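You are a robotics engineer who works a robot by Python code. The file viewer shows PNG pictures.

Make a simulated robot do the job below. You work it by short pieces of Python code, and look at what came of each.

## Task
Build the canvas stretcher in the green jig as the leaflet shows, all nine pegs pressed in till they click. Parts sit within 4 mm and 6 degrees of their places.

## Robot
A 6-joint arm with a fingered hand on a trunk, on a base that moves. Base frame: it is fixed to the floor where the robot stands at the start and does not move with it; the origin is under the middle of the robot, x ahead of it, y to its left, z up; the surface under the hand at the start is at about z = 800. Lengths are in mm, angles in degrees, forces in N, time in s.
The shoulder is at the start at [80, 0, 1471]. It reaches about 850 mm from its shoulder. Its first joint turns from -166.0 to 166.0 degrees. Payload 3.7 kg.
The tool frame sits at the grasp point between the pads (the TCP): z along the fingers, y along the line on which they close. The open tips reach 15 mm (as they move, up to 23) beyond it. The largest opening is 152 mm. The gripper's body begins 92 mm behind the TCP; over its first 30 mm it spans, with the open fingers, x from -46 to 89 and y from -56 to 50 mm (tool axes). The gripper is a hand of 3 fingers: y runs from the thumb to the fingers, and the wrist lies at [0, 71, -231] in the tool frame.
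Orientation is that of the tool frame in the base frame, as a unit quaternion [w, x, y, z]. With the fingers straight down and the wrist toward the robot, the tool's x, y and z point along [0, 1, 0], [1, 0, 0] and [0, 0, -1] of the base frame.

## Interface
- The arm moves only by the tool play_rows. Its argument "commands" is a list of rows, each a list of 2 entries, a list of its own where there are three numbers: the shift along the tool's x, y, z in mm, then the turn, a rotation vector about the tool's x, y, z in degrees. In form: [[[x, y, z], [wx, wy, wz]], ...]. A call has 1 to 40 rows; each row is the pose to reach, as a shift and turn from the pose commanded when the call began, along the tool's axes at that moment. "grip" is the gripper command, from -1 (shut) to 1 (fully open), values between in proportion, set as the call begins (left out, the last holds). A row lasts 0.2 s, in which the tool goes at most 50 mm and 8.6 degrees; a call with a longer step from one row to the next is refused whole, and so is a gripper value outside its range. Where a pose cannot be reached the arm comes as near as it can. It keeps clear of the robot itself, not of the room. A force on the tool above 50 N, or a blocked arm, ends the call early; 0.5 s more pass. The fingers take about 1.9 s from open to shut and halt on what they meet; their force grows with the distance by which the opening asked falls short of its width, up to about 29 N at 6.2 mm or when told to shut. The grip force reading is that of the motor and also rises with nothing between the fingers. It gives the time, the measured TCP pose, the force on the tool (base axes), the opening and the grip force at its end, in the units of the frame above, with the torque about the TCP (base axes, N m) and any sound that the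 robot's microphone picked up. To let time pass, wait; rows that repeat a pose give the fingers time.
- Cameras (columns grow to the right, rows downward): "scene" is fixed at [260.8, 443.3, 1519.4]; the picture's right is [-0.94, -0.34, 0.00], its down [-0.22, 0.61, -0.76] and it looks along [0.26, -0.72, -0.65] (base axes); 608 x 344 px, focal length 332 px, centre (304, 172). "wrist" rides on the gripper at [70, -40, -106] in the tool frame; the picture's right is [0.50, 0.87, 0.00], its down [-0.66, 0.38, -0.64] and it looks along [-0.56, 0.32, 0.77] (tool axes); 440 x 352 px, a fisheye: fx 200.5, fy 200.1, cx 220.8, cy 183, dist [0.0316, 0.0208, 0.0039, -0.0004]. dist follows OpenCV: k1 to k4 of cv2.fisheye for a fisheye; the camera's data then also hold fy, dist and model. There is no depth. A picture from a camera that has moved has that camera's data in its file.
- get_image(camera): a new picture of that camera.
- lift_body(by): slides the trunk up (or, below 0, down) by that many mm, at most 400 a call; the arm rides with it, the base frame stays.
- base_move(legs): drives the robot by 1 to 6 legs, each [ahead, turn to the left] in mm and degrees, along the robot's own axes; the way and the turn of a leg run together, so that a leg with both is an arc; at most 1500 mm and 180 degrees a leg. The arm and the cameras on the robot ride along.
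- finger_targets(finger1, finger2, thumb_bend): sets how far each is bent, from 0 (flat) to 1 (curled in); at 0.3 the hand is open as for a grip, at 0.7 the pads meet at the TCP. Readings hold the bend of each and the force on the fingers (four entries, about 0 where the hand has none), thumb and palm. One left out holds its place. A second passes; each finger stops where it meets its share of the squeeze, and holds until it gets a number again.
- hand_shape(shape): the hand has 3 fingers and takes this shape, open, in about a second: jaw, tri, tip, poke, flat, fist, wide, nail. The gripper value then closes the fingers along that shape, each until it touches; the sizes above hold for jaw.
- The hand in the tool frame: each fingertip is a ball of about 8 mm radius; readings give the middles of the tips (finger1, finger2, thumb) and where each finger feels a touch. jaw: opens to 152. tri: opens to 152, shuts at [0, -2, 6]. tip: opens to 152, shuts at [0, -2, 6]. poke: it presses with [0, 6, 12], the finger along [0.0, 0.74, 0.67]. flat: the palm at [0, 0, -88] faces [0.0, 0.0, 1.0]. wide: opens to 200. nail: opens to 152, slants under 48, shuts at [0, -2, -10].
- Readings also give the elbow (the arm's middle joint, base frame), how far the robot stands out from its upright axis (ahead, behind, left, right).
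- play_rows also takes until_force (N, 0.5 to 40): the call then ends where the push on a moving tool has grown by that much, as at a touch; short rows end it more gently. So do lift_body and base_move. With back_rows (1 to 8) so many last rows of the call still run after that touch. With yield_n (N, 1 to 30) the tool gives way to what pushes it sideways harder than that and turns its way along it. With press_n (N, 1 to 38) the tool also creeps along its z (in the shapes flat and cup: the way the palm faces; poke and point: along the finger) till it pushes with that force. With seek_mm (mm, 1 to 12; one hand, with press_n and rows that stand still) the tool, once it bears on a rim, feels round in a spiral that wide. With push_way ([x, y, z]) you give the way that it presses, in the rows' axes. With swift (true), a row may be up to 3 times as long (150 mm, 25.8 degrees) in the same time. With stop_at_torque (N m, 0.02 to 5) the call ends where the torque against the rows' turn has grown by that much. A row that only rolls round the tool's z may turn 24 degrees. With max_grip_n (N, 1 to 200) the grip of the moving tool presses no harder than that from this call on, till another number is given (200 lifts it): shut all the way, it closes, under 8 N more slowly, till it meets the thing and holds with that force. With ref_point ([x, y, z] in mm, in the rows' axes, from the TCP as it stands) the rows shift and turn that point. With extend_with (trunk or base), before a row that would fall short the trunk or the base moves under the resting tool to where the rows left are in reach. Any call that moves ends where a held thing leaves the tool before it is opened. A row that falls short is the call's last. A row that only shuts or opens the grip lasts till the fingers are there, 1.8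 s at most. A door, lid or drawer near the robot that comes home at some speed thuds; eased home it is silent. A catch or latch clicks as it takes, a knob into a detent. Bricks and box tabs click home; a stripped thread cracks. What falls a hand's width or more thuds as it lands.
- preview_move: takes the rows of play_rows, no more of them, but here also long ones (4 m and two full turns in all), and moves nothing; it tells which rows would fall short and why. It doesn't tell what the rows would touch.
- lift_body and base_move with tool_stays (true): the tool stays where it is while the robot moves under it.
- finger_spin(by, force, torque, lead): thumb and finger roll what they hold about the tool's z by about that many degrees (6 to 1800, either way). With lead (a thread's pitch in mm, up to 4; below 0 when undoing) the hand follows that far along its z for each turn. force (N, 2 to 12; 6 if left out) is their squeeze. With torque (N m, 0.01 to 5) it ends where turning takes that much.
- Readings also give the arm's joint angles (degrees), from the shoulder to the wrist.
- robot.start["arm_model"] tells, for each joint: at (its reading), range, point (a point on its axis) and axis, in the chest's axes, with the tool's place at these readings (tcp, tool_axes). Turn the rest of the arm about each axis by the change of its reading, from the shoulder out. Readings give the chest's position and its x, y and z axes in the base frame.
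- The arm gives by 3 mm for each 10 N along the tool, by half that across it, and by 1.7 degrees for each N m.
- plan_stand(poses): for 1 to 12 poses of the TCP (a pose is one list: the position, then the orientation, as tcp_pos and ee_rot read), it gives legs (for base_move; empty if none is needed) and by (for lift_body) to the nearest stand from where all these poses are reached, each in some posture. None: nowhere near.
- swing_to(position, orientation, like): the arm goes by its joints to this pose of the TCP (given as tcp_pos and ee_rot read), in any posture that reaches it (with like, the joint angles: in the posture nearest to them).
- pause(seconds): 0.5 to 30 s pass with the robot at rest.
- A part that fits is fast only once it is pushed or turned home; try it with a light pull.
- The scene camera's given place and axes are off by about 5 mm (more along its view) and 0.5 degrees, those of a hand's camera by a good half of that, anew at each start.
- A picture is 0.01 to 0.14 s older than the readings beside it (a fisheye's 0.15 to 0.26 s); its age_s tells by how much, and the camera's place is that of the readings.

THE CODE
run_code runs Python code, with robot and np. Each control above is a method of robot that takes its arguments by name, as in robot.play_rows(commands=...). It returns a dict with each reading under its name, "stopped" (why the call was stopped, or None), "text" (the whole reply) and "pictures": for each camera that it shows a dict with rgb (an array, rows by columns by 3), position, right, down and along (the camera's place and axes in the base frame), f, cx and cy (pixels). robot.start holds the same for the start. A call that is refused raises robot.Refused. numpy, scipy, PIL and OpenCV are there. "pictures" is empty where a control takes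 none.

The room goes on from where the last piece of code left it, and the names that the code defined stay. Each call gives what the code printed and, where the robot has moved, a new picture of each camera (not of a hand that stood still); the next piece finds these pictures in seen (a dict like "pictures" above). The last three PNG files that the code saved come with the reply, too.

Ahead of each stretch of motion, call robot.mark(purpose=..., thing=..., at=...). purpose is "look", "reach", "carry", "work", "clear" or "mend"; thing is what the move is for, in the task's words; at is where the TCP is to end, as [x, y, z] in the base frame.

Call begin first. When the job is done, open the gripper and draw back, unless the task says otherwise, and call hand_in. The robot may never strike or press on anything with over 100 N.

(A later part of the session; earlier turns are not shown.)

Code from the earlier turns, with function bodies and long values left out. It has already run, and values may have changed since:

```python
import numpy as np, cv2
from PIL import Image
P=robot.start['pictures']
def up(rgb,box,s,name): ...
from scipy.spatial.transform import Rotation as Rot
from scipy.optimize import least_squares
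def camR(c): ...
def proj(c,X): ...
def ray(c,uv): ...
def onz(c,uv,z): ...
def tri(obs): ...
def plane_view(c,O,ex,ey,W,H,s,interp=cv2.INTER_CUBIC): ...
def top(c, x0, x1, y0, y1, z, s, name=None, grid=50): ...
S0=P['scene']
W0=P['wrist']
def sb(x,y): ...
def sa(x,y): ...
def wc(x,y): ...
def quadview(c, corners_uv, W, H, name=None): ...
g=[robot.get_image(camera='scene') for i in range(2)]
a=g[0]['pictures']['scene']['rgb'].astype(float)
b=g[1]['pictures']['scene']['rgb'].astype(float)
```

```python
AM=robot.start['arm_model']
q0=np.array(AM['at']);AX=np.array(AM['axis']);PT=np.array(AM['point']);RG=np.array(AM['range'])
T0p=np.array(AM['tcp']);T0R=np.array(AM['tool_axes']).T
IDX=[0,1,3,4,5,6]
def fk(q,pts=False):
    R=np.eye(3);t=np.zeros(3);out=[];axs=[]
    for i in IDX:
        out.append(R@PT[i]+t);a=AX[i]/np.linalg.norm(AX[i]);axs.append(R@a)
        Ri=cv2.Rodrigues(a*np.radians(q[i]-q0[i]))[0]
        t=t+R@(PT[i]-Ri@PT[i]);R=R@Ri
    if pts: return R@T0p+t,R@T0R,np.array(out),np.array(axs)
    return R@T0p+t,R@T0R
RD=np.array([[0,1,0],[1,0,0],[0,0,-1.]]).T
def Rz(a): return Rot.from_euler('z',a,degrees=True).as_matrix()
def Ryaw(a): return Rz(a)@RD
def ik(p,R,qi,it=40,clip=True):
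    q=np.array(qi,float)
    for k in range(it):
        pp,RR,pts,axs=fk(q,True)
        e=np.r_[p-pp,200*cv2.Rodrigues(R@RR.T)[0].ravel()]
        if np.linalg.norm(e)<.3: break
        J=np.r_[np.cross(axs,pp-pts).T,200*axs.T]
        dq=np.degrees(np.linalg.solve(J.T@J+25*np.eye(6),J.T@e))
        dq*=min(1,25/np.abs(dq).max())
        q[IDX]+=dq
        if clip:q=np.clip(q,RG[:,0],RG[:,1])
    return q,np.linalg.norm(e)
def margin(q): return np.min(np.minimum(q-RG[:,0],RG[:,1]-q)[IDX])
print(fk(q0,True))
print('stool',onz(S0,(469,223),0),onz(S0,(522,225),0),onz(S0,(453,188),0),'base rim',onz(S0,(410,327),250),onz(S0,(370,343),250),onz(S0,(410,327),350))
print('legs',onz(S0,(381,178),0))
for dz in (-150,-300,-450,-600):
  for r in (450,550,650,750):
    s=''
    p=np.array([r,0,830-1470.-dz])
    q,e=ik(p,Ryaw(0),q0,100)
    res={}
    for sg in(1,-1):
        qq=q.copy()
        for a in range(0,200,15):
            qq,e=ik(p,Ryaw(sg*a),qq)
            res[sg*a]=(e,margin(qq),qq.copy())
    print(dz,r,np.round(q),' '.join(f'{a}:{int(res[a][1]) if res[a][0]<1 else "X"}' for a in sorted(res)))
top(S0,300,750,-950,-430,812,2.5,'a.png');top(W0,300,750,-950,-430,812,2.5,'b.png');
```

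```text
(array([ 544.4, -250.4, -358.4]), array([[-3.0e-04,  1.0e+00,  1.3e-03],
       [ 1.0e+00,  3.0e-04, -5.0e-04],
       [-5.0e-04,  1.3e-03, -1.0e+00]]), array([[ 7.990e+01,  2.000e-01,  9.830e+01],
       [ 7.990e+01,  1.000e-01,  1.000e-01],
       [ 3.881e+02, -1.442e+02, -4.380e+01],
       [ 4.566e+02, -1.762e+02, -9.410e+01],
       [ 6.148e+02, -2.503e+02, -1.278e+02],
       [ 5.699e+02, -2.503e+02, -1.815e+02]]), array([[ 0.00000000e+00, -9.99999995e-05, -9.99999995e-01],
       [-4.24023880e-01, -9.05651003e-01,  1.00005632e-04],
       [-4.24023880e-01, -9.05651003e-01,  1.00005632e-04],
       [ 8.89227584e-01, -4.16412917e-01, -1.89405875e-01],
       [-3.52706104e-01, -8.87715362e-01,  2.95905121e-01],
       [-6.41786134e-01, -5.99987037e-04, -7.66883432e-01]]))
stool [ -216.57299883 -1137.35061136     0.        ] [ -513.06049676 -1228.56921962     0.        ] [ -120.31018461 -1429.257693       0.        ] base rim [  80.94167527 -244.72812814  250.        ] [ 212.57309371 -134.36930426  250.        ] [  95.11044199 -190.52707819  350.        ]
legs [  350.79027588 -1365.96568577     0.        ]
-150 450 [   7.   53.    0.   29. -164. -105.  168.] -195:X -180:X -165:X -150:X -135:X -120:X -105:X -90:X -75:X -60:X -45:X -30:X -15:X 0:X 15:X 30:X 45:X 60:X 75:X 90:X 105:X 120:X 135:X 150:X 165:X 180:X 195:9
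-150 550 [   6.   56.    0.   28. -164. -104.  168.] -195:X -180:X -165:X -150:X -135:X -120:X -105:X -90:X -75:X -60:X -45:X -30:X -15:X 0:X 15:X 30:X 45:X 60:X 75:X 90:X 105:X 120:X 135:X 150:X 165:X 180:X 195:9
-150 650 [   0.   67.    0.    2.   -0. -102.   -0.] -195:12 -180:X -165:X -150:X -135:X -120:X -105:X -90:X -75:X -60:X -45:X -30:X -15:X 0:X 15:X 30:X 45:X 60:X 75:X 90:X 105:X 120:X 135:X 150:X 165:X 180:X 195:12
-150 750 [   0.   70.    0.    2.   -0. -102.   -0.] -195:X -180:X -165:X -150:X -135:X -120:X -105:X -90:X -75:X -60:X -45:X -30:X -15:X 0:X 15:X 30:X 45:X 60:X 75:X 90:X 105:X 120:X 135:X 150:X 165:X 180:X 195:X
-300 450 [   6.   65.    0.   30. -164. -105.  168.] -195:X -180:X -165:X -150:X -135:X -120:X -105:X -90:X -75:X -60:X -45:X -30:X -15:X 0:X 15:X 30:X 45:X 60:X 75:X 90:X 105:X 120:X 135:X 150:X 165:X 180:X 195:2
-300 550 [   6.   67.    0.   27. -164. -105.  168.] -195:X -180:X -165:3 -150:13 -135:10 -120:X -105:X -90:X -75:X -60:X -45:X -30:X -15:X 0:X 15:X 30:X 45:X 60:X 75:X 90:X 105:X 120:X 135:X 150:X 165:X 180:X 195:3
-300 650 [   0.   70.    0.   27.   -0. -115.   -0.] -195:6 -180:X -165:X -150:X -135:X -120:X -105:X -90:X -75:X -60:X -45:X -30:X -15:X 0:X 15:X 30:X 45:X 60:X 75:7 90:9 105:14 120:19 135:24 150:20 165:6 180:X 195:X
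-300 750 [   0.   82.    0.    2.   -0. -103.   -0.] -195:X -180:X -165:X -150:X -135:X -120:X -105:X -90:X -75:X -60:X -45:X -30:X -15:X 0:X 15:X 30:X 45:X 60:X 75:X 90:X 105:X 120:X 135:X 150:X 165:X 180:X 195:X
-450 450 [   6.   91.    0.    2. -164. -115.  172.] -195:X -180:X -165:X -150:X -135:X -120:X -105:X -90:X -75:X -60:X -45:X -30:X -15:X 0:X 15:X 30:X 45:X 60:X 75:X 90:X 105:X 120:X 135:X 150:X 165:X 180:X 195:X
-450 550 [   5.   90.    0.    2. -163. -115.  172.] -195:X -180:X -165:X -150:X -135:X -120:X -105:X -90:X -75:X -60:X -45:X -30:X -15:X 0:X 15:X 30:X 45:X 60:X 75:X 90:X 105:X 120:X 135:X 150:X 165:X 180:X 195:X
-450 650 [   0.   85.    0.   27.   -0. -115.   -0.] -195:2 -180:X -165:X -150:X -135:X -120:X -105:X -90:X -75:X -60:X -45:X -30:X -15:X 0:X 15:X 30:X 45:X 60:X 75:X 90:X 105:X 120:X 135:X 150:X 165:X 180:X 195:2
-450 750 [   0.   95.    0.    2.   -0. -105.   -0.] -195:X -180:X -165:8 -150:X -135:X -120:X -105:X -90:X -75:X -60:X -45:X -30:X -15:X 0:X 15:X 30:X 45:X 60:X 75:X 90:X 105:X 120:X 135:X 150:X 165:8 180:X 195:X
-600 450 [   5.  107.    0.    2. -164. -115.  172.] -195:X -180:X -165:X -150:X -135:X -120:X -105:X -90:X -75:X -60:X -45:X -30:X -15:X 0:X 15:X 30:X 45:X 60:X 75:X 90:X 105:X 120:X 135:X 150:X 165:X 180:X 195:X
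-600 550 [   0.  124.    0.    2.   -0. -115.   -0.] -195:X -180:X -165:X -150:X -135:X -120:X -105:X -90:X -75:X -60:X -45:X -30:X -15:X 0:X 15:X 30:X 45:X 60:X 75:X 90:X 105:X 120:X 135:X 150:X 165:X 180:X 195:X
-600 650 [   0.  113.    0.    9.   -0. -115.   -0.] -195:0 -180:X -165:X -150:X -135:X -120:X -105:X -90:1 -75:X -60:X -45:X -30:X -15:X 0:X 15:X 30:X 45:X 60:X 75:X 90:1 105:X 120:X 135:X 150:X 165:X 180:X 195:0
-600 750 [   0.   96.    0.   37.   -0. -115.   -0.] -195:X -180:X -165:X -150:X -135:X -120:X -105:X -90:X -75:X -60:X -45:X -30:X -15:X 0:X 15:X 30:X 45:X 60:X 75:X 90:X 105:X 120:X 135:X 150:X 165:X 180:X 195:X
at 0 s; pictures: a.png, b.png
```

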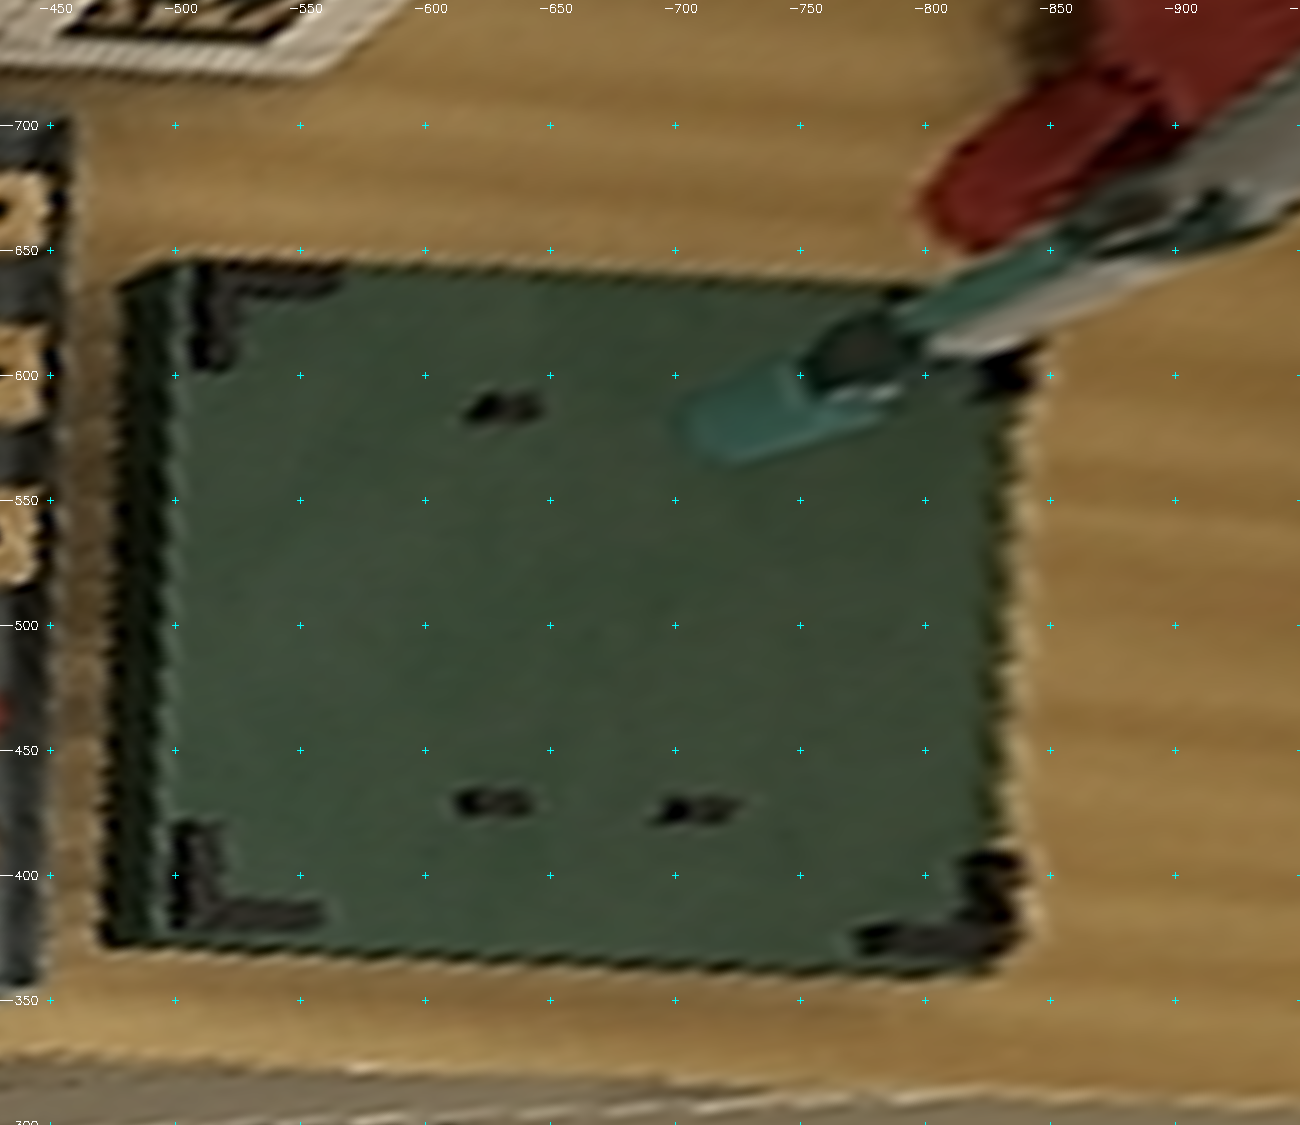

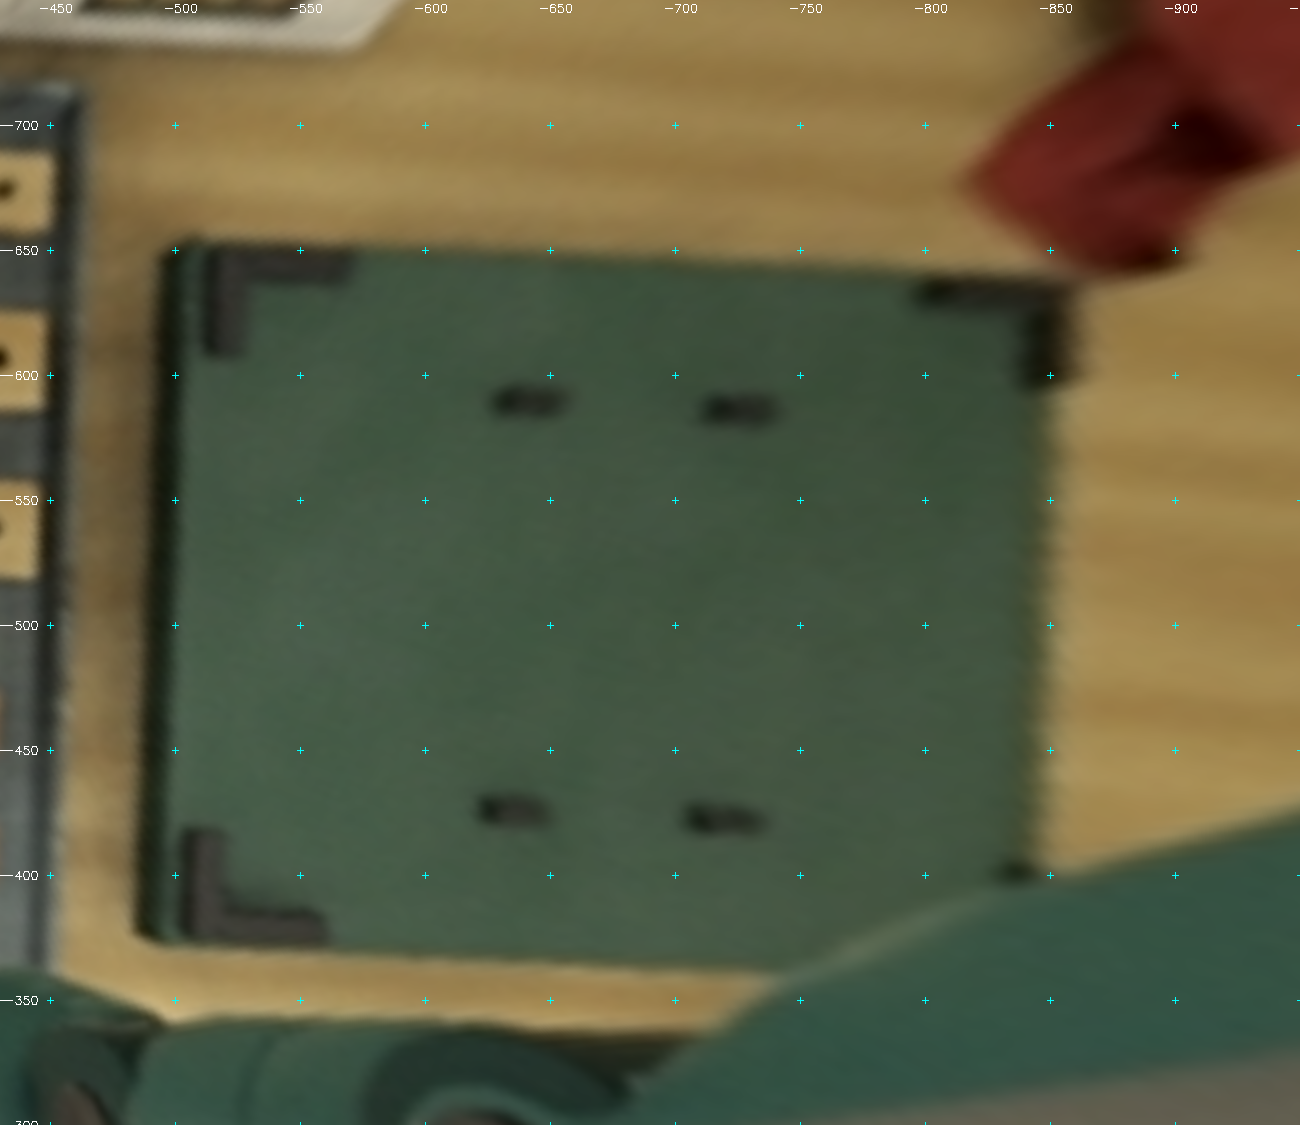

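```python
qz=np.array([0,90,0,0,0,0,0.])
pz,Rzt,ptz,axz=fk(qz,True)
print(np.round(pz,1),np.round(Rzt,3),np.round(ptz,1),np.round(axz,3),sep='\n')
SH=ptz[1];EL=ptz[2];WR=ptz[4]
u=EL-SH;f=WR-EL;L1=np.hypot(u[0],u[2]);L2=np.hypot(f[0],f[2]);a1=np.degrees(np.arctan2(u[2],u[0]));a2=np.degrees(np.arctan2(f[2],f[0]))
WT=Rzt.T@(WR-pz);print(L1,L2,a1,a2,WT)
def Ry(a): return Rot.from_euler('y',a,degrees=True).as_matrix()
def rot(ax,a): return cv2.Rodrigues(np.asarray(ax,float)*np.radians(a))[0]
def wrap(a): return (a+180)%360-180
def aik(p,R):
    # p,R in chest axes; returns list of q
    w=p+R@WT-SH
    az=np.degrees(np.arctan2(w[1],w[0]));r=np.hypot(w[0],w[1]);d=np.hypot(r,w[2])
    c=(d*d-L1*L1-L2*L2)/(2*L1*L2)
    if abs(c)>1: return []
    out=[]
    for sg in (1,-1):
        be=sg*np.arccos(c)
        th=np.degrees(np.arctan2(w[2],r)-np.arctan2(L2*np.sin(be),L1+L2*np.cos(be)))
        q1=th-a1+90;q3=np.degrees(be)-(a2-a1)
        Rf=rot([0,0,1],az)@rot([0,-1,0],q1+q3-90)
        M=Rf.T@R@Rzt.T
        # M = Rx(q4) * R(-y,q5) * Rx(q6)
        b=np.degrees(np.arccos(np.clip(M[0,0],-1,1)))
        for s in(1,-1):
            A=np.degrees(np.arctan2(s*M[1,0],-s*M[2,0]));C=np.degrees(np.arctan2(s*M[0,1],s*M[0,2]))
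            out.append(np.array([-az,q1,0,q3,A,-s*b,C]))
    return out
for q in aik(T0p,T0R): print(np.round(q,1),margin(q))
for dz in (1470,1400,1330,1260,1190,1120):
  print('shoulder z',dz)
  for r in range(300,701,50):
    s=''
    for a in range(0,181,15):
        qs=aik(np.array([80+r,0,830.-dz]),Ryaw(a))
        m=max([margin(q) for q in qs],default=-1)
        s+=f'{int(m):4d}' if m>=0 else '   .'
    print(r,s)
```

```text
[9.05e+02 2.00e-01 9.40e+01]
[[ 0.    -0.643  0.766]
 [ 1.     0.     0.   ]
 [-0.     0.766  0.643]]
[[7.990e+01 2.000e-01 9.830e+01]
 [7.990e+01 1.000e-01 1.000e-01]
 [4.213e+02 1.000e-01 3.510e+01]
 [5.050e+02 2.000e-01 0.000e+00]
 [6.830e+02 2.000e-01 0.000e+00]
 [7.530e+02 2.000e-01 1.000e-01]]
[[ 0. -0. -1.]
 [ 0. -1.  0.]
 [ 0. -1.  0.]
 [ 1. -0. -0.]
 [-0. -1.  0.]
 [ 1. -0.  0.]]
343.1281682066869 264.0197334780107 5.856970710882602 -7.63502799208266 [-4.59032836e-02  7.07172677e+01 -2.30493882e+02]
[  25.1   67.     0.    24.7  -20.  -127.2  -32.1] -12.178969666132417
[ 25.1  67.    0.   24.7 160.  127.2 147.9] -72.17896966613242
[  25.1   76.8    0.     2.3  -17.5 -115.2  -27.4] -0.1621346585103396
[ 25.1  76.8   0.    2.3 162.5 115.2 152.6] -60.16213465851034
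shoulder z 1470
300    .   .   .   3   8  14  22  31  41  51  42  19   .
350    4   5   6   9  13  18  26  34  43  53  40  18   .
400    .   .   .   .  23  26  31  38  47  56  40  18   .
450    .   .   .   .   .   .   .  30  42  49  43  19   .
500    .   .   .   .   .   .   .   .   .   .  27  25   .
550    .   .   .   .   .   .   .   .   .   .   .   .   .
600    .   .   .   .   .   .   .   .   .   .   .   .   .
650    .   .   .   .   .   .   .   .   .   .   .   .   .
700    .   .   .   .   .   .   .   .   .   .   .   .   .
shoulder z 1400
300    .   .   .   .   .   2  10  19  29  38  33  14   .
350    .   .   .   .   .   5  13  22  31  40  32  13   .
400    .   .   .   .   3  10  17  25  34  42  32  13   .
450    .   .   .  16  14  17  23  30  38  46  33  13   .
500    .   .   .   .   .   .   .  36  45  52  35  14   .
550    .   .   .   .   .   .   .   .   .  16  33  18   .
600    .   .   .   .   .   .   .   .   .   .   .   .   .
650    .   .   .   .   .   .   .   .   .   .   .   .   .
700    .   .   .   .   .   .   .   .   .   .   .   .   .
shoulder z 1330
300    .   .   .   .   .   .   .   8  17  25  25  10   .
350    .   .   .   .   .   .   2  10  19  27  26   9   .
400    .   .   .   .   .   .   5  14  22  30  25   9   .
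450    .   .   .   .   .   3  10  18  26  33  26   9   .
500    .   .   .   .  11  13  18  25  32  39  28  10   .
550    .   .   .   .   .   .   .  29  41  46  31  12   .
600    .   .   .   .   .   .   .   .   .   .  24  16   .
650    .   .   .   .   .   .   .   .   .   .   .   .   .
700    .   .   .   .   .   .   .   .   .   .   .   .   .
shoulder z 1260
300    .   .   .   .   .   .   .   .   4  12  13   6   .
350    .   .   .   .   .   .   .   0   7  14  20   6   .
400    .   .   .   .   .   .   .   3  11  17  20   6   .
450    .   .   .   .   .   .   0   8  15  21  21   6   .
500    1   .   .   .   .   0   7  14  21  27  22   7   .
550    .   .   .   .   .  17  17  22  28  34  25   8   .
600    .   .   .   .   .   .   .   .  26  41  29  10   .
650    .   .   .   .   .   .   .   .   .   .   .   .   .
700    .   .   .   .   .   .   .   .   .   .   .   .   .
shoulder z 1190
300    .   .   .   .   .   .   .   .   .   .   1   2   .
350    .   .   .   .   .   .   .   .   .   1   5   2   .
400    .   .   .   .   .   .   .   .   0   5   9   3   .
450    .   .   .   .   .   .   .   .   5  10  14   4   .
500    .   .   .   .   .   .   .   5  11  16  18   5   .
550    .   .   .   .   0   1   6  12  18  23  20   6   .
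600    .   .   .   .   .   .   .  26  29  33  23   8   .
650    .   .   .   .   .   .   .   .   .   .  23  11   .
700    .   .   .   .   .   .   .   .   .   .   .   .   .
shoulder z 1120
300    .   .   .   .   .   .   .   .   .   .   .   .   .
350    .   .   .   .   .   .   .   .   .   .   .   .   .
400    .   .   .   .   .   .   .   .   .   .   .   .   .
450    .   .   .   .   .   .   .   .   .   0   3   1   .
500    .   .   .   .   .   .   .   .   2   7  10   2   .
550    .   .   .   .   .   .   .   5  10  14  16   4   .
600    .   .   .   .   .   .   .  16  20  24  20   6   .
650    .   .   .   .   .   .   .   .   .  20  25   8   .
700    .   .   .   .   .   .   .   .   .   .   .   .   .
at 0 s; pictures: none, as the robot has not moved
```

```python
def bright(rgb,g=0.6): return (255*(rgb/255.)**g).astype(np.uint8)
up(bright(S0['rgb']),(280,0,608,344),3.5,'a.png')
up(bright(S0['rgb']),(80,200,330,344),5,'b.png')
def quat(R):
    q=Rot.from_matrix(R).as_quat(); return [float(q[3]),float(q[0]),float(q[1]),float(q[2])]
for nm,ps in [('A',[([685,-30,815],178)]),('B',[([552,-28,815],178)]),('far',[([610,-668,830],178)]),('A+near',[([685,-30,815],178),([400,-662,830],178)]),('B+far',[([552,-28,815],178),([610,-668,830],178)])]:
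    try:
        r=robot.plan_stand(poses=[list(p)+quat(Ryaw(a)) for p,a in ps]);print(nm,r)
    except Exception as e: print(nm,e)
```

```text
A {'stopped': None, 'text': 'legs: [[0.0, -26.6], [167.7, 0.0], [0.0, 26.6]]\nby: -200.0', 'legs': [[0.0, -26.6], [167.7, 0.0], [0.0, 26.6]], 'by': -200.0, 'pictures': {}}
B {'stopped': None, 'text': 'legs: [[0.0, 45.0], [106.1, 0.0], [0.0, -45.0]]\nby: -100.0', 'legs': [[0.0, 45.0], [106.1, 0.0], [0.0, -45.0]], 'by': -100.0, 'pictures': {}}
far {'stopped': None, 'text': 'legs: [[0.0, -53.1], [375.0, 0.0], [0.0, 53.1]]\nby: -200.0', 'legs': [[0.0, -53.1], [375.0, 0.0], [0.0, 53.1]], 'by': -200.0, 'pictures': {}}
A+near {'stopped': None, 'text': 'legs: [[0.0, -45.0], [318.2, 0.0], [0.0, 45.0]]\nby: -200.0', 'legs': [[0.0, -45.0], [318.2, 0.0], [0.0, 45.0]], 'by': -200.0, 'pictures': {}}
B+far {'stopped': None, 'text': 'legs: [[0.0, -53.1], [375.0, 0.0], [0.0, 53.1]]\nby: -200.0', 'legs': [[0.0, -53.1], [375.0, 0.0], [0.0, 53.1]], 'by': -200.0, 'pictures': {}}
at 0 s; pictures: scene, wrist, a.png, b.png
```

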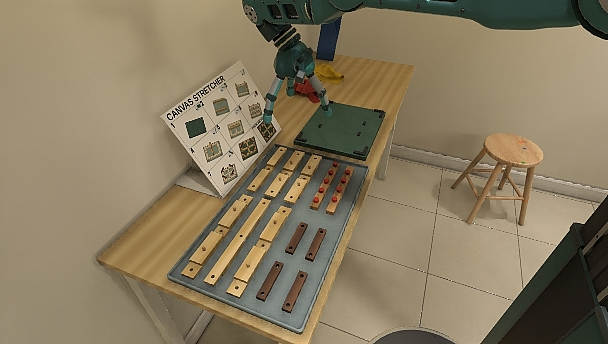

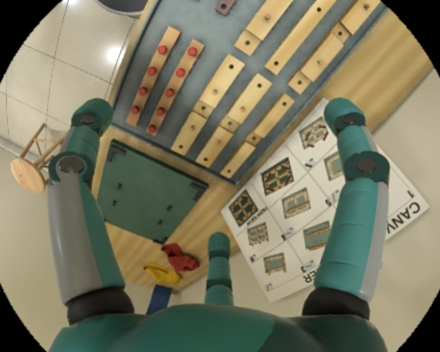

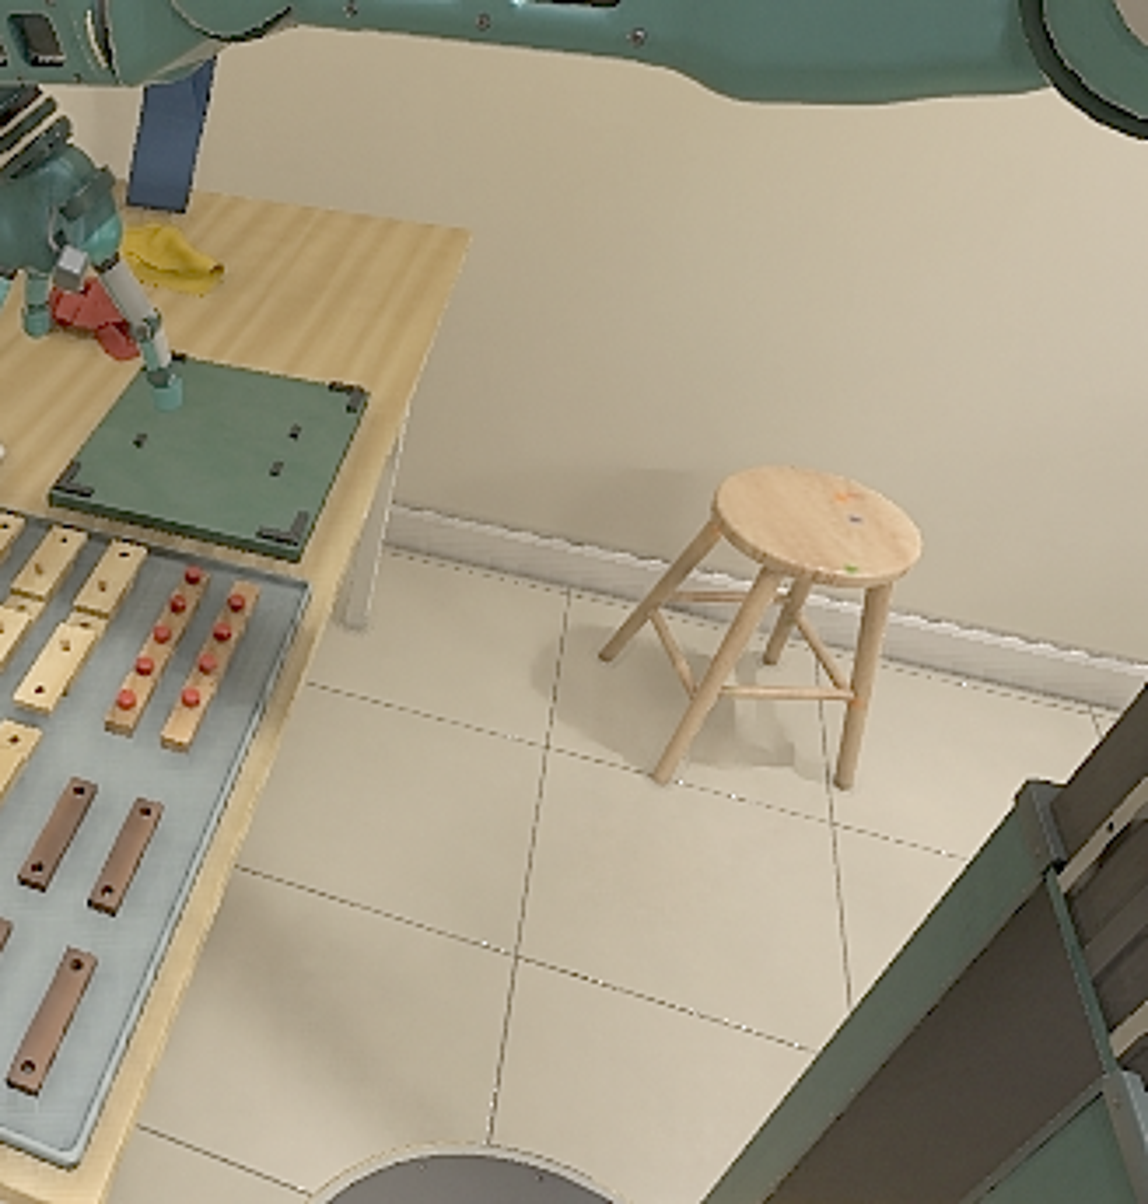

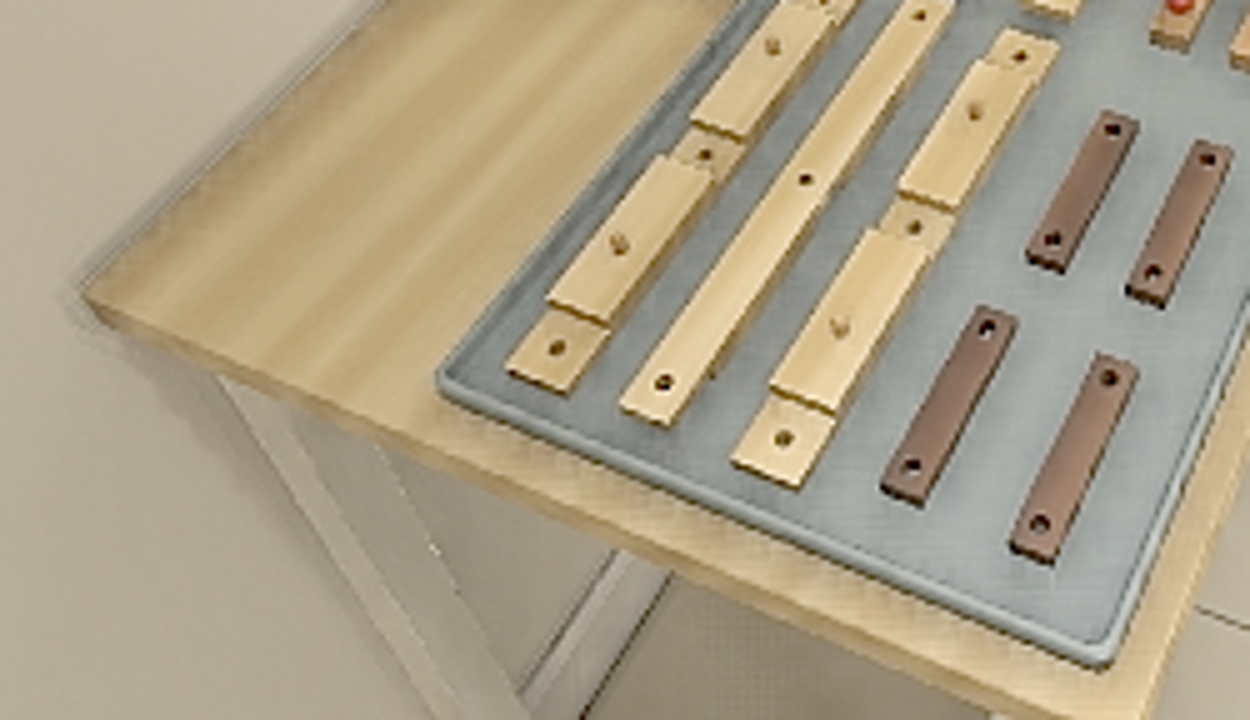

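```python
def feas(S,p,yaw,zs=(815,885),hd=0):
    # S: shoulder xyz. returns margin & family
    best=99;fam=None
    for z in zs:
        pc=Rz(-hd)@(np.array([p[0],p[1],z],float)-S)+SH
        R=Ryaw(yaw-hd)
        qs=aik(pc,R)
        if not qs: return -50,0
        q=qs[0]
        d=np.linalg.norm(pc+R@WT-SH)
        m=min(q[5]+115,172-abs(q[6]),164-abs(q[4]),(607-d)/1.5,q[1]+10,130-q[3])
        best=min(best,m);fam=np.sign(q[6])
    return best,fam
tasks={'B':[([552,-28],178),([610,-668],-2)],'A':[([685,-30],178),([400,-662],-2)],
'Bn':[([552,-28],178),([400,-662],-2)],'Af':[([685,-30],178),([610,-668],-2)],
's1':[([542,-318],178),([505,-795],88)],'s2':[([610,-320],178),([505,-535],88)],'sc':[([677,-322],178),([505,-665],88)],'lc':[([618,-32],178),([505,-665],-2)]}
def besttr(sx,sy,p,yaw):
    r=[(feas(np.array([sx,sy,sz]),p,yaw)[0],sz) for sz in range(1200,1481,20)]
    return max(r)
import itertools
for sx in (150,200,250,300,350):
  for sy in (-350,-400,-450,-500):
    s=f'{sx},{sy}: '
    for k in ('B','A','s1','s2','sc','lc'):
        s+=k+' '+' '.join('%d@%d'%besttr(sx,sy,p,a) for p,a in tasks[k])+' | '
    print(s)
```

```text
150,-350: B 34@1340 -50@1480 | A 13@1200 -2@1440 | s1 2@1480 30@1260 | s2 1@1480 23@1460 | sc 0@1440 32@1380 | lc 29@1280 -15@1320 | 
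150,-400: B 30@1300 -50@1480 | A -50@1480 0@1480 | s1 13@1480 32@1320 | s2 10@1480 21@1480 | sc 7@1420 29@1400 | lc 27@1200 -12@1380 | 
150,-450: B 25@1220 -23@1240 | A -50@1480 -6@1480 | s1 18@1480 32@1360 | s2 16@1440 20@1480 | sc 12@1380 25@1400 | lc 5@1200 -14@1400 | 
150,-500: B 5@1200 -23@1280 | A -50@1480 -10@1480 | s1 22@1480 31@1400 | s2 23@1420 20@1480 | sc 16@1340 22@1480 | lc -50@1480 -10@1440 | 
200,-350: B 33@1380 -20@1220 | A 27@1240 3@1480 | s1 3@1480 31@1320 | s2 1@1480 15@1420 | sc 0@1480 26@1400 | lc 33@1320 -6@1400 | 
200,-400: B 31@1340 -21@1280 | A 19@1200 -1@1480 | s1 8@1340 36@1360 | s2 11@1480 12@1420 | sc 9@1460 21@1480 | lc 30@1280 -5@1440 | 
200,-450: B 26@1280 -17@1340 | A -50@1480 -6@1480 | s1 11@1340 29@1380 | s2 21@1480 11@1420 | sc 16@1440 17@1480 | lc 24@1200 -6@1460 | 
200,-500: B 22@1200 -19@1360 | A -50@1480 -11@1480 | s1 15@1340 24@1400 | s2 25@1460 11@1480 | sc 20@1400 14@1420 | lc 1@1200 -6@1480 | 
250,-350: B 27@1400 -14@1320 | A 32@1320 3@1480 | s1 -2@1340 28@1360 | s2 2@1480 7@1340 | sc 0@1480 20@1320 | lc 34@1380 -2@1440 | 
250,-400: B 32@1380 -14@1360 | A 29@1260 -1@1480 | s1 0@1340 30@1380 | s2 10@1420 4@1340 | sc 11@1480 14@1340 | lc 32@1340 0@1480 | 
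250,-450: B 27@1340 -13@1400 | A 18@1200 -5@1480 | s1 3@1340 23@1400 | s2 13@1340 3@1420 | sc 20@1480 10@1340 | lc 27@1280 -5@1480 | 
250,-500: B 22@1260 -14@1420 | A -50@1480 -9@1480 | s1 8@1340 17@1340 | s2 17@1340 3@1420 | sc 25@1440 6@1340 | lc 19@1200 -9@1480 | 
300,-350: B 22@1480 -9@1380 | A 36@1360 5@1480 | s1 -10@1340 25@1420 | s2 0@1420 0@1340 | sc 1@1480 14@1340 | lc 28@1400 1@1480 | 
300,-400: B 30@1420 -8@1420 | A 31@1320 1@1480 | s1 -7@1340 25@1400 | s2 2@1340 -3@1340 | sc 12@1480 8@1340 | lc 33@1380 -1@1480 | 
300,-450: B 26@1360 -5@1460 | A 25@1260 -2@1480 | s1 -3@1340 18@1340 | s2 6@1340 -4@1340 | sc 16@1420 2@1340 | lc 27@1320 -6@1480 | 
300,-500: B 22@1300 -6@1480 | A 12@1200 -5@1480 | s1 2@1340 11@1340 | s2 11@1340 -4@1420 | sc 20@1480 -1@1340 | lc 22@1260 -10@1480 | 
350,-350: B 19@1480 -1@1440 | A 30@1380 9@1480 | s1 -18@1480 21@1440 | s2 -7@1340 -6@1340 | sc 2@1480 9@1340 | lc 23@1400 4@1480 | 
350,-400: B 26@1420 -3@1460 | A 32@1360 6@1480 | s1 -15@1480 20@1480 | s2 -4@1340 -11@1340 | sc 5@1340 2@1340 | lc 31@1400 0@1480 | 
350,-450: B 25@1400 -5@1480 | A 26@1300 1@1480 | s1 -9@1340 13@1340 | s2 0@1340 -13@1480 | sc 8@1340 -3@1340 | lc 27@1360 -5@1480 | 
350,-500: B 22@1340 -9@1480 | A 21@1220 -5@1480 | s1 -2@1340 6@1340 | s2 4@1340 -12@1480 | sc 13@1340 -8@1340 | lc 23@1300 -9@1480 |
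at 0 s; pictures: none, as the robot has not moved
```

```python
import functools
def feas_grid(sx,sy,p,yaw):
    return np.array([feas(np.array([sx,sy,sz]),p,yaw,zs=(820,875))[0] if feas(np.array([sx,sy,sz]),p,yaw,zs=(820,))[1]>0 else -50 for sz in ZS])
ZS=np.arange(1200,1461,40)
T2={'Bn':([552,-28],[400,-662],[0,180]),'Bf':([552,-28],[610,-668],[0,180]),'An':([685,-30],[400,-662],[0,180]),'Af':([685,-30],[610,-668],[0,180]),
's1':([542,-318],[505,-795],[-90,90]),'s2':([610,-320],[505,-535],[-90,90]),'sc':([677,-322],[505,-665],[-90,90]),'lc':([618,-32],[505,-665],[0,180])}
import time;t0=time.time()
for sx in (120,170,220):
  for sy in (-360,-410,-460):
    s=f'{sx},{sy}: '
    for k,(a,b,ds) in T2.items():
        best=(-99,)
        for y in (58,118,178):
            ga=feas_grid(sx,sy,a,y)
            for d in ds:
                gb=feas_grid(sx,sy,b,y+d)
                m=min(ga.max(),gb.max())
                if m>best[0]: best=(m,y,wrap(y+d),ZS[ga.argmax()],ZS[gb.argmax()],np.minimum(ga,gb).max())
        s+=k+' %d(%d>%d %d>%d|%d) '%best
    print(s)
print(time.time()-t0)
```

```text
120,-360: Bn -50(58>58 1200>1200|-50) Bf -50(58>58 1200>1200|-50) An -50(58>58 1200>1200|-50) Af -50(58>58 1200>1200|-50) s1 -50(58>-32 1200>1200|-50) s2 -50(58>-32 1200>1400|-50) sc -50(58>-32 1200>1200|-50) lc -50(58>58 1200>1200|-50) 
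120,-410: Bn -50(58>58 1200>1200|-50) Bf -50(58>58 1200>1200|-50) An -50(58>58 1200>1200|-50) Af -50(58>58 1200>1200|-50) s1 -50(58>-32 1200>1200|-50) s2 -50(58>-32 1200>1400|-50) sc -50(58>-32 1200>1200|-50) lc -50(58>58 1200>1200|-50) 
120,-460: Bn -50(58>58 1200>1200|-50) Bf -50(58>58 1200>1200|-50) An -50(58>58 1200>1200|-50) Af -50(58>58 1200>1200|-50) s1 -50(58>-32 1200>1200|-50) s2 -50(58>-32 1200>1440|-50) sc -50(58>-32 1200>1360|-50) lc -50(58>58 1200>1200|-50) 
170,-360: Bn -50(58>58 1200>1200|-50) Bf -50(58>58 1200>1200|-50) An -50(58>58 1200>1200|-50) Af -50(58>58 1200>1200|-50) s1 -50(58>-32 1200>1200|-50) s2 -50(58>-32 1200>1440|-50) sc -50(58>-32 1200>1200|-50) lc -50(58>58 1200>1200|-50) 
170,-410: Bn -50(58>58 1200>1200|-50) Bf -50(58>58 1200>1200|-50) An -50(58>58 1200>1200|-50) Af -50(58>58 1200>1200|-50) s1 -50(58>-32 1200>1200|-50) s2 -50(58>-32 1200>1440|-50) sc -50(58>-32 1200>1200|-50) lc -50(58>58 1200>1200|-50) 
170,-460: Bn -50(58>58 1200>1200|-50) Bf -50(58>58 1200>1200|-50) An -50(58>58 1200>1200|-50) Af -50(58>58 1200>1200|-50) s1 -50(58>-32 1200>1200|-50) s2 -50(58>-32 1200>1440|-50) sc -50(58>-32 1200>1440|-50) lc -50(58>58 1200>1200|-50) 
220,-360: Bn -50(58>58 1200>1200|-50) Bf -50(58>58 1200>1200|-50) An -50(58>58 1200>1200|-50) Af -50(58>58 1200>1200|-50) s1 -50(58>-32 1200>1200|-50) s2 -50(58>-32 1200>1440|-50) sc -50(58>-32 1200>1200|-50) lc -50(58>58 1200>1200|-50) 
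220,-410: Bn -50(58>58 1200>1200|-50) Bf -50(58>58 1200>1200|-50) An -50(58>58 1200>1200|-50) Af -50(58>58 1200>1200|-50) s1 -50(58>-32 1200>1200|-50) s2 -50(58>-32 1200>1440|-50) sc -50(58>-32 1200>1200|-50) lc -50(58>58 1200>1200|-50) 
220,-460: Bn -50(58>58 1200>1200|-50) Bf -50(58>58 1200>1200|-50) An -50(58>58 1200>1200|-50) Af -50(58>58 1200>1200|-50) s1 -50(58>-32 1200>1200|-50) s2 -50(58>-32 1200>1440|-50) sc -50(58>-32 1200>1200|-50) lc -50(58>58 1200>1200|-50) 
2.9631826877593994
at 0 s; pictures: none, as the robot has not moved
```

```python
print(np.round(aik(np.array([580,0,-500.]),Ryaw(130))[0]))
def feas_grid(sx,sy,p,yaw):
    out=[]
    for sz in ZS:
        m,fam=feas(np.array([sx,sy,sz]),p,yaw,zs=(820,875))
        out.append(m if fam<0 else -50)
    return np.array(out)
for sx in (120,170,220):
  for sy in (-360,-410,-460):
    s=f'{sx},{sy}: '
    for k,(a,b,ds) in T2.items():
        best=(-99,)
        for y in (58,118,178):
            ga=feas_grid(sx,sy,a,y)
            for d in ds:
                gb=feas_grid(sx,sy,b,y+d)
                m=min(ga.max(),gb.max())
                if m>best[0]: best=(m,y,wrap(y+d),ZS[ga.argmax()],ZS[gb.argmax()],np.minimum(ga,gb).max())
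        s+=k+' %d(%d>%d %d>%d|%d) '%best
    print(s)
```

```text
[  -7.   29.    0.   72.  -33.  -78. -123.]
120,-360: Bn 2(118>118 1240>1440|2) Bf 2(118>118 1240>1280|2) An -50(58>58 1200>1440|-50) Af -50(58>58 1200>1200|-50) s1 2(178>88 1440>1240|0) s2 1(178>88 1440>1440|1) sc 0(178>88 1400>1360|0) lc -17(178>-2 1200>1280|-17) 
120,-410: Bn -6(178>-2 1240>1440|-28) Bf -50(58>58 1200>1240|-50) An -50(58>58 1200>1440|-50) Af -50(58>58 1200>1240|-50) s1 12(178>88 1440>1280|8) s2 10(178>88 1440>1440|10) sc 6(178>88 1360>1400|6) lc -18(178>-2 1200>1320|-31) 
120,-460: Bn -12(178>-2 1200>1440|-44) Bf -50(58>58 1200>1280|-50) An -50(58>58 1200>1440|-50) Af -50(58>58 1200>1280|-50) s1 20(178>88 1440>1360|15) s2 15(178>88 1400>1440|14) sc 11(178>88 1320>1440|11) lc -50(58>58 1200>1400|-50) 
170,-360: Bn 4(118>118 1320>1440|1) Bf 4(118>118 1320>1360|4) An -3(178>-2 1200>1440|-28) Af -50(58>58 1200>1280|-50) s1 3(118>28 1400>1240|-4) s2 2(178>88 1440>1400|2) sc 6(118>28 1320>1400|6) lc 4(118>118 1240>1440|4) 
170,-410: Bn 0(118>118 1240>1360|-4) Bf 0(118>118 1240>1360|0) An -8(178>-2 1200>1440|-40) Af -20(178>-2 1200>1240|-26) s1 12(178>88 1440>1360|11) s2 11(178>88 1440>1440|11) sc 10(178>88 1440>1400|10) lc -9(178>-2 1200>1400|-24) 
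170,-460: Bn -13(178>-2 1240>1440|-34) Bf -21(178>-2 1240>1280|-21) An -50(58>58 1200>1440|-50) Af -50(58>58 1200>1360|-50) s1 16(178>88 1360>1400|16) s2 16(178>88 1440>1440|16) sc 15(178>88 1400>1400|15) lc -6(178>-2 1200>1440|-42) 
220,-360: Bn -3(178>-2 1400>1440|-3) Bf 3(118>118 1360>1400|3) An -3(178>-2 1240>1440|-17) Af 3(118>118 1200>1400|3) s1 7(118>28 1400>1320|3) s2 3(178>88 1440>1360|3) sc 11(118>28 1400>1440|11) lc 5(118>118 1320>1440|5) 
220,-410: Bn 0(118>118 1320>1360|-1) Bf 2(118>118 1320>1440|2) An -8(178>-2 1200>1440|-33) Af -17(178>-2 1200>1320|-24) s1 8(118>28 1440>1360|5) s2 9(178>88 1440>1360|8) sc 10(178>88 1440>1360|10) lc 2(118>118 1240>1360|2) 
220,-460: Bn -6(118>118 1200>1360|-22) Bf -6(118>118 1200>1320|-6) An -13(178>-2 1200>1440|-41) Af -16(178>-2 1200>1360|-42) s1 8(178>88 1360>1400|8) s2 8(178>88 1400>1440|8) sc 13(178>88 1440>1360|13) lc -11(178>-2 1200>1440|-33)
at 0 s; pictures: none, as the robot has not moved
```

```python
def s35(x,y): return (280+x/3.5-.5,y/3.5-.5)
sp=[s35(312,1192),s35(370,1158),s35(430,1144),s35(490,1143),s35(560,1160),s35(625,1200)]
up(bright(W0['rgb']),(80,0,170,40),12,'a.png')
for z in (0,100,200,300,400):
    X=np.array([onz(S0,u,z)[:2] for u in sp])
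    r=least_squares(lambda c:np.hypot(*(X-c[:2]).T)-c[2],[0,0,250]);print(z,np.round(r.x),np.round(r.fun,1))
    print('   wrist',[np.round(onz(W0,wc(*u),z)[:2]) for u in [(300,15),(350,42),(400,50)]])
# column edge: two points of the vertical silhouette edge
for u in [s35(700,1200),s35(1020,795)]:
    d=ray(S0,u);print('az',np.degrees(np.arctan2(d[1],d[0])),[np.round(S0['position']+d*(y-443.3)/d[1]) for y in (0,-60,-120)])
for u in [s35(815,1200),s35(1046,880)]:
    d=ray(S0,u);print('az',np.degrees(np.arctan2(d[1],d[0])),[np.round(S0['position']+d*(y-443.3)/d[1]) for y in (0,60,120)])
print('table edge',[np.round(onz(S0,s35(*u),800)) for u in [(470,232),(380,470),(230,865),(100,1195)]])
```

```text
0 [-56. -90. 314.] [ 1.5 -1.4 -2.6  0.9  4.2 -2.7]
   wrist [array([-226., -271.]), array([-105., -287.]), array([  -2., -267.])]
100 [-35. -55. 294.] [ 1.4 -1.3 -2.4  0.8  3.9 -2.5]
   wrist [array([-166., -264.]), array([ -55., -278.]), array([  39., -260.])]
200 [-14. -20. 273.] [ 1.3 -1.2 -2.3  0.8  3.7 -2.3]
   wrist [array([-106., -256.]), array([  -5., -269.]), array([  81., -253.])]
300 [  7.  15. 252.] [ 1.2 -1.1 -2.1  0.7  3.4 -2.1]
   wrist [array([ -47., -249.]), array([  45., -261.]), array([ 122., -246.])]
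400 [ 27.  50. 231.] [ 1.1 -1.  -1.9  0.7  3.1 -2. ]
   wrist [array([  13., -241.]), array([  95., -252.]), array([ 164., -238.])]
az -120.7360915731437 [array([ -3.,   0., 735.]), array([-38., -60., 629.]), array([ -74., -120.,  523.])]
az -120.73920539708091 [array([  -3.,    0., 1136.]), array([ -39.,  -60., 1084.]), array([ -74., -120., 1032.])]
az -125.4518831836712 [array([-55.,   0., 778.]), array([-12.,  60., 878.]), array([ 31., 120., 979.])]
az -123.57059794074743 [array([ -33.,    0., 1091.]), array([   6.,   60., 1149.]), array([  46.,  120., 1207.])]
table edge [array([  298., -1390.,   800.]), array([ 323., -683.,  800.]), array([ 344., -105.,  800.]), array([356., 156., 800.])]
at 0 s; pictures: a.png
```

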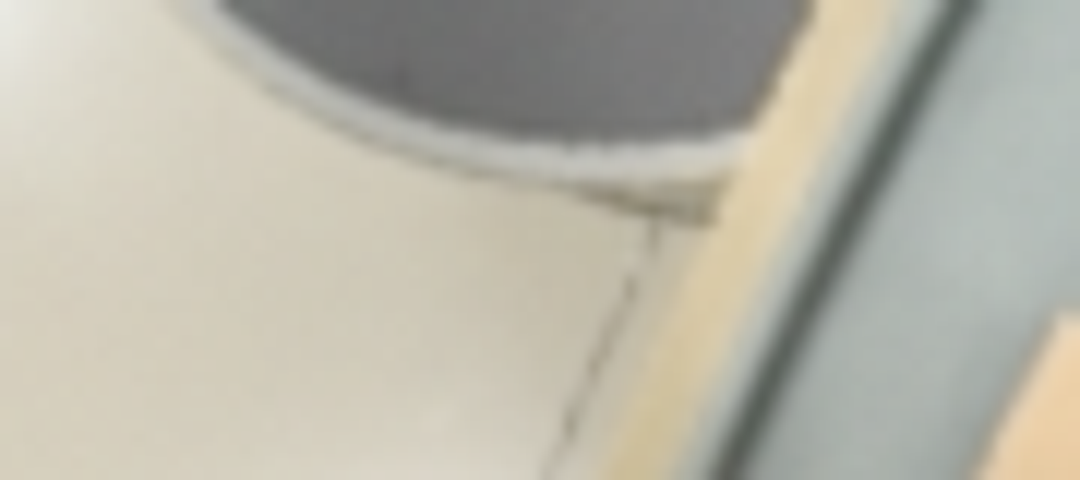

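```python
import pickle
def Rq(q): return Rot.from_quat([q[1],q[2],q[3],q[0]]).as_matrix()
ST={'r':robot.start}
LOG=[]
def upd(r,show=True):
    if 'tcp_pos' in r:
        ST['r']=r;LOG.append({k:v for k,v in r.items() if k!='pictures'})
    if show: rep(r)
    return r
def pose(r=None):
    r=r or ST['r'];return np.array(r['tcp_pos'],float),Rq(r['ee_rot'])
def yaw_of(R): return np.degrees(np.arctan2(R[1,1],R[0,1]))
def rep(r):
    p,R=pose(r)
    print(f"t={r['time']} stop={r['stopped']} p={p} yaw={yaw_of(R):.2f} zax={np.round(np.degrees(R[:2,2]),2)} F={r['contact_force']} M={r['moment']} open={r['opening']} gf={r['finger_force']} ff={r['finger forces']} tips={r['fingertips']} q={r['joint angles']} ch={r['chest position']}")
    known=('time','tcp_pos','ee_rot','contact_force','moment','opening','finger_force','shape','bend','finger forces','fingertips','joint angles','elbow','trunk travel','robot x','stands out','chest')
    for l in r['text'].split('\n'):
        if l.strip() and not l.startswith(known): print('   >>',l)
def to_rows(path,base=None):
    p0,R0=base or pose()
    return [[[float(v) for v in R0.T@(p-p0)],[float(v) for v in Rot.from_matrix(R0.T@R).as_rotvec(degrees=True)]] for p,R in path]
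def resample(dense,vmax=42,wmax=7.5,ease=True,nmin=1):
    ps=np.array([d[0] for d in dense]);Rs=Rot.from_matrix([d[1] for d in dense])
    ds=np.maximum(np.linalg.norm(np.diff(ps,axis=0),axis=1)/vmax,np.degrees((Rs[:-1].inv()*Rs[1:]).magnitude())/wmax)+1e-9
    s=np.r_[0,np.cumsum(ds)];L=s[-1]
    from scipy.spatial.transform import Slerp
    sl=Slerp(s,Rs)
    n=max(nmin,int(np.ceil(L+(2 if ease and L>1 else 0))))
    while True:
        w=np.minimum(1,np.minimum(np.arange(1,n+1),np.arange(n,0,-1))/3.) if ease else np.ones(n)
        if (w/w.sum()*L).max()<=1.0001: break
        n+=1
    t=np.clip(np.cumsum(w)/w.sum()*L,0,L)
    return [(np.array([np.interp(x,s,ps[:,i]) for i in range(3)]),sl(x).as_matrix()) for x in t]
def chest(r=None):
    r=r or ST['r'];return np.array(r['chest position'],float),np.array(r['chest axes'],float).T
def qof(p,R,ch=None):
    c,C=ch or chest()
    qs=aik(C.T@(p-c),C.T@R)
    if not qs: return None
    return qs[0]
def reachd(p,R,ch=None):
    c,C=ch or chest();return np.linalg.norm(C.T@(p+R@WT-c)-SH)
def check(path,ch=None):
    m=99;dm=0
    for p,R in path:
        q=qof(p,R,ch);dm=max(dm,reachd(p,R,ch));m=min(m,-99 if q is None else margin(q))
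    print('rows',len(path),'min joint margin %.1f'%m,'max reach %.1f'%dm)
pT=np.array([696.,20,1175]);RT=Ryaw(117.6)
qT=qof(pT,RT);print(qT,reachd(pT,RT),reachd(pT-[0,0,90],RT))
c,C=chest()
dense=[]
for t in np.linspace(0,1,80):
    q=q0+(qT-q0)*t;p,R=fk(q);dense.append((c+C@p,C@R))
path=resample(dense)
for p,R in path: print(np.round(p),round(yaw_of(R)),np.round(np.degrees(R[:2,2])))
print(robot.preview_move(commands=to_rows(path))['text'])
```

```text
[  -8.06667615   66.6310011     0.           39.33079576  -37.29756507
  -90.22796968 -115.01129966] 592.0425449648214 608.5355193678458
[ 551. -246. 1112.] 2 [1. 0.]
[ 564. -236. 1113.] 7 [2. 1.]
[ 581. -221. 1114.] 13 [4. 2.]
[ 597. -205. 1116.] 20 [5. 4.]
[ 612. -188. 1119.] 27 [6. 5.]
[ 625. -172. 1121.] 34 [7. 6.]
[ 636. -154. 1125.] 41 [7. 7.]
[ 647. -137. 1128.] 48 [7. 8.]
[ 656. -120. 1131.] 55 [6. 9.]
[ 663. -103. 1135.] 62 [6. 9.]
[ 670.  -86. 1139.] 70 [5. 9.]
[ 676.  -69. 1143.] 77 [4. 9.]
[ 681.  -53. 1148.] 84 [3. 9.]
[ 685.  -38. 1152.] 91 [2. 8.]
[ 688.  -22. 1157.] 98 [1. 6.]
[ 691.   -8. 1163.] 104 [1. 4.]
[ 694.    6. 1169.] 111 [0. 2.]
[ 695.   16. 1173.] 115 [0. 1.]
[ 696.   20. 1175.] 118 [ 0. -0.]
every row is in reach
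fingertips at the last pose, as now bent (base frame): [[612.0, 24.0, 1169.0], [741.0, 92.0, 1169.0], [735.0, -54.0, 1169.0]]
at 0 s; pictures: scene, wrist
```

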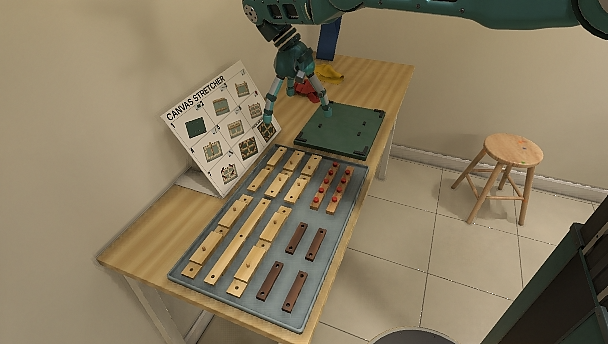

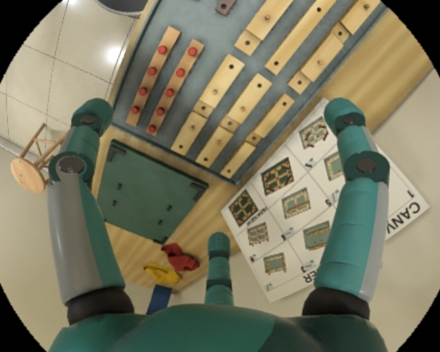

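```python
def gval(op): return float(np.clip(2*op/152.-1,-1,1))
VIEWS={}
def snap(name,r=None):
    w=robot.get_image(camera='wrist')['pictures']['wrist'];s=robot.get_image(camera='scene')['pictures']['scene']
    p,R=pose()
    VIEWS[name]={'w':w,'s':s,'p':p,'R':R,'r':{k:v for k,v in ST['r'].items() if k!='pictures'}}
    return w
VIEWS['start']={'w':W0,'s':S0,'p':pose()[0],'R':pose()[1],'r':{k:v for k,v in robot.start.items() if k!='pictures'}}
pT=np.array([696.,20,1200]);qT=qof(pT,RT)
dense=[]
for t in np.linspace(0,1,80):
    q=q0+(qT-q0)*t;p,R=fk(q);dense.append((c+C@p,C@R))
path=resample(dense)
robot.mark(purpose='reach',thing='first long bar',at=[696,20,826])
r=upd(robot.play_rows(commands=to_rows(path),grip=gval(96)))
print(r['text'])
w=snap('A_hi')
up(w['rgb'],(0,0,440,352),3,'a.png');
```

```text
t=4.4 stop=None p=[ 695.    21.8 1200. ] yaw=117.77 zax=[ 0.17 -0.19] F=[-0.4, -0.3, -0.3] M=[-0.01, 0.0, -0.01] open=95.4 gf=0.1 ff=[0.1, 0.0, 0.0, 0.0, 0.1, 0.0] tips=[[48.5, 28.2, 6.5], [-48.2, 27.6, 6.6], [0.7, -56.1, 6.0]] q=[-8.3, 68.2, 0.0, 41.4, -37.5, -93.1, -117.1] ch=[-0.4, -1.7, 1470.0]
   >> joints allow a turn about the tool's z of: [10.0, -50.0]
time: 4.4
tcp_pos: [695.0, 21.8, 1200.0]
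ee_rot: [0.001, -0.24, 0.971, -0.002]
contact_force: [-0.4, -0.3, -0.3]
moment: [-0.01, 0.0, -0.01]
opening: 95.4
finger_force: 0.1
shape: jaw
bend: [0.45, 0.45, 0.45]
finger forces: [0.1, 0.0, 0.0, 0.0, 0.1, 0.0]
fingertips: [[48.5, 28.2, 6.5], [-48.2, 27.6, 6.6], [0.7, -56.1, 6.0]]
joint angles: [-8.3, 68.2, 0.0, 41.4, -37.5, -93.1, -117.1]
elbow: [404.3, 50.0, 1377.7]
joints allow a turn about the tool's z of: [10.0, -50.0]
trunk travel left (down, up): [-831.0, 9.0]
robot x, y, heading: [1.2, -0.6, 0.1]
stands out: [748.0, 268.0, 304.0, 304.0]
chest position: [-0.4, -1.7, 1470.0]
chest axes: [[1.0, 0.0, 0.0], [0.0, 1.0, 0.0], [0.0, 0.0, 1.0]]
at 4 s; pictures: scene, wrist, a.png
```

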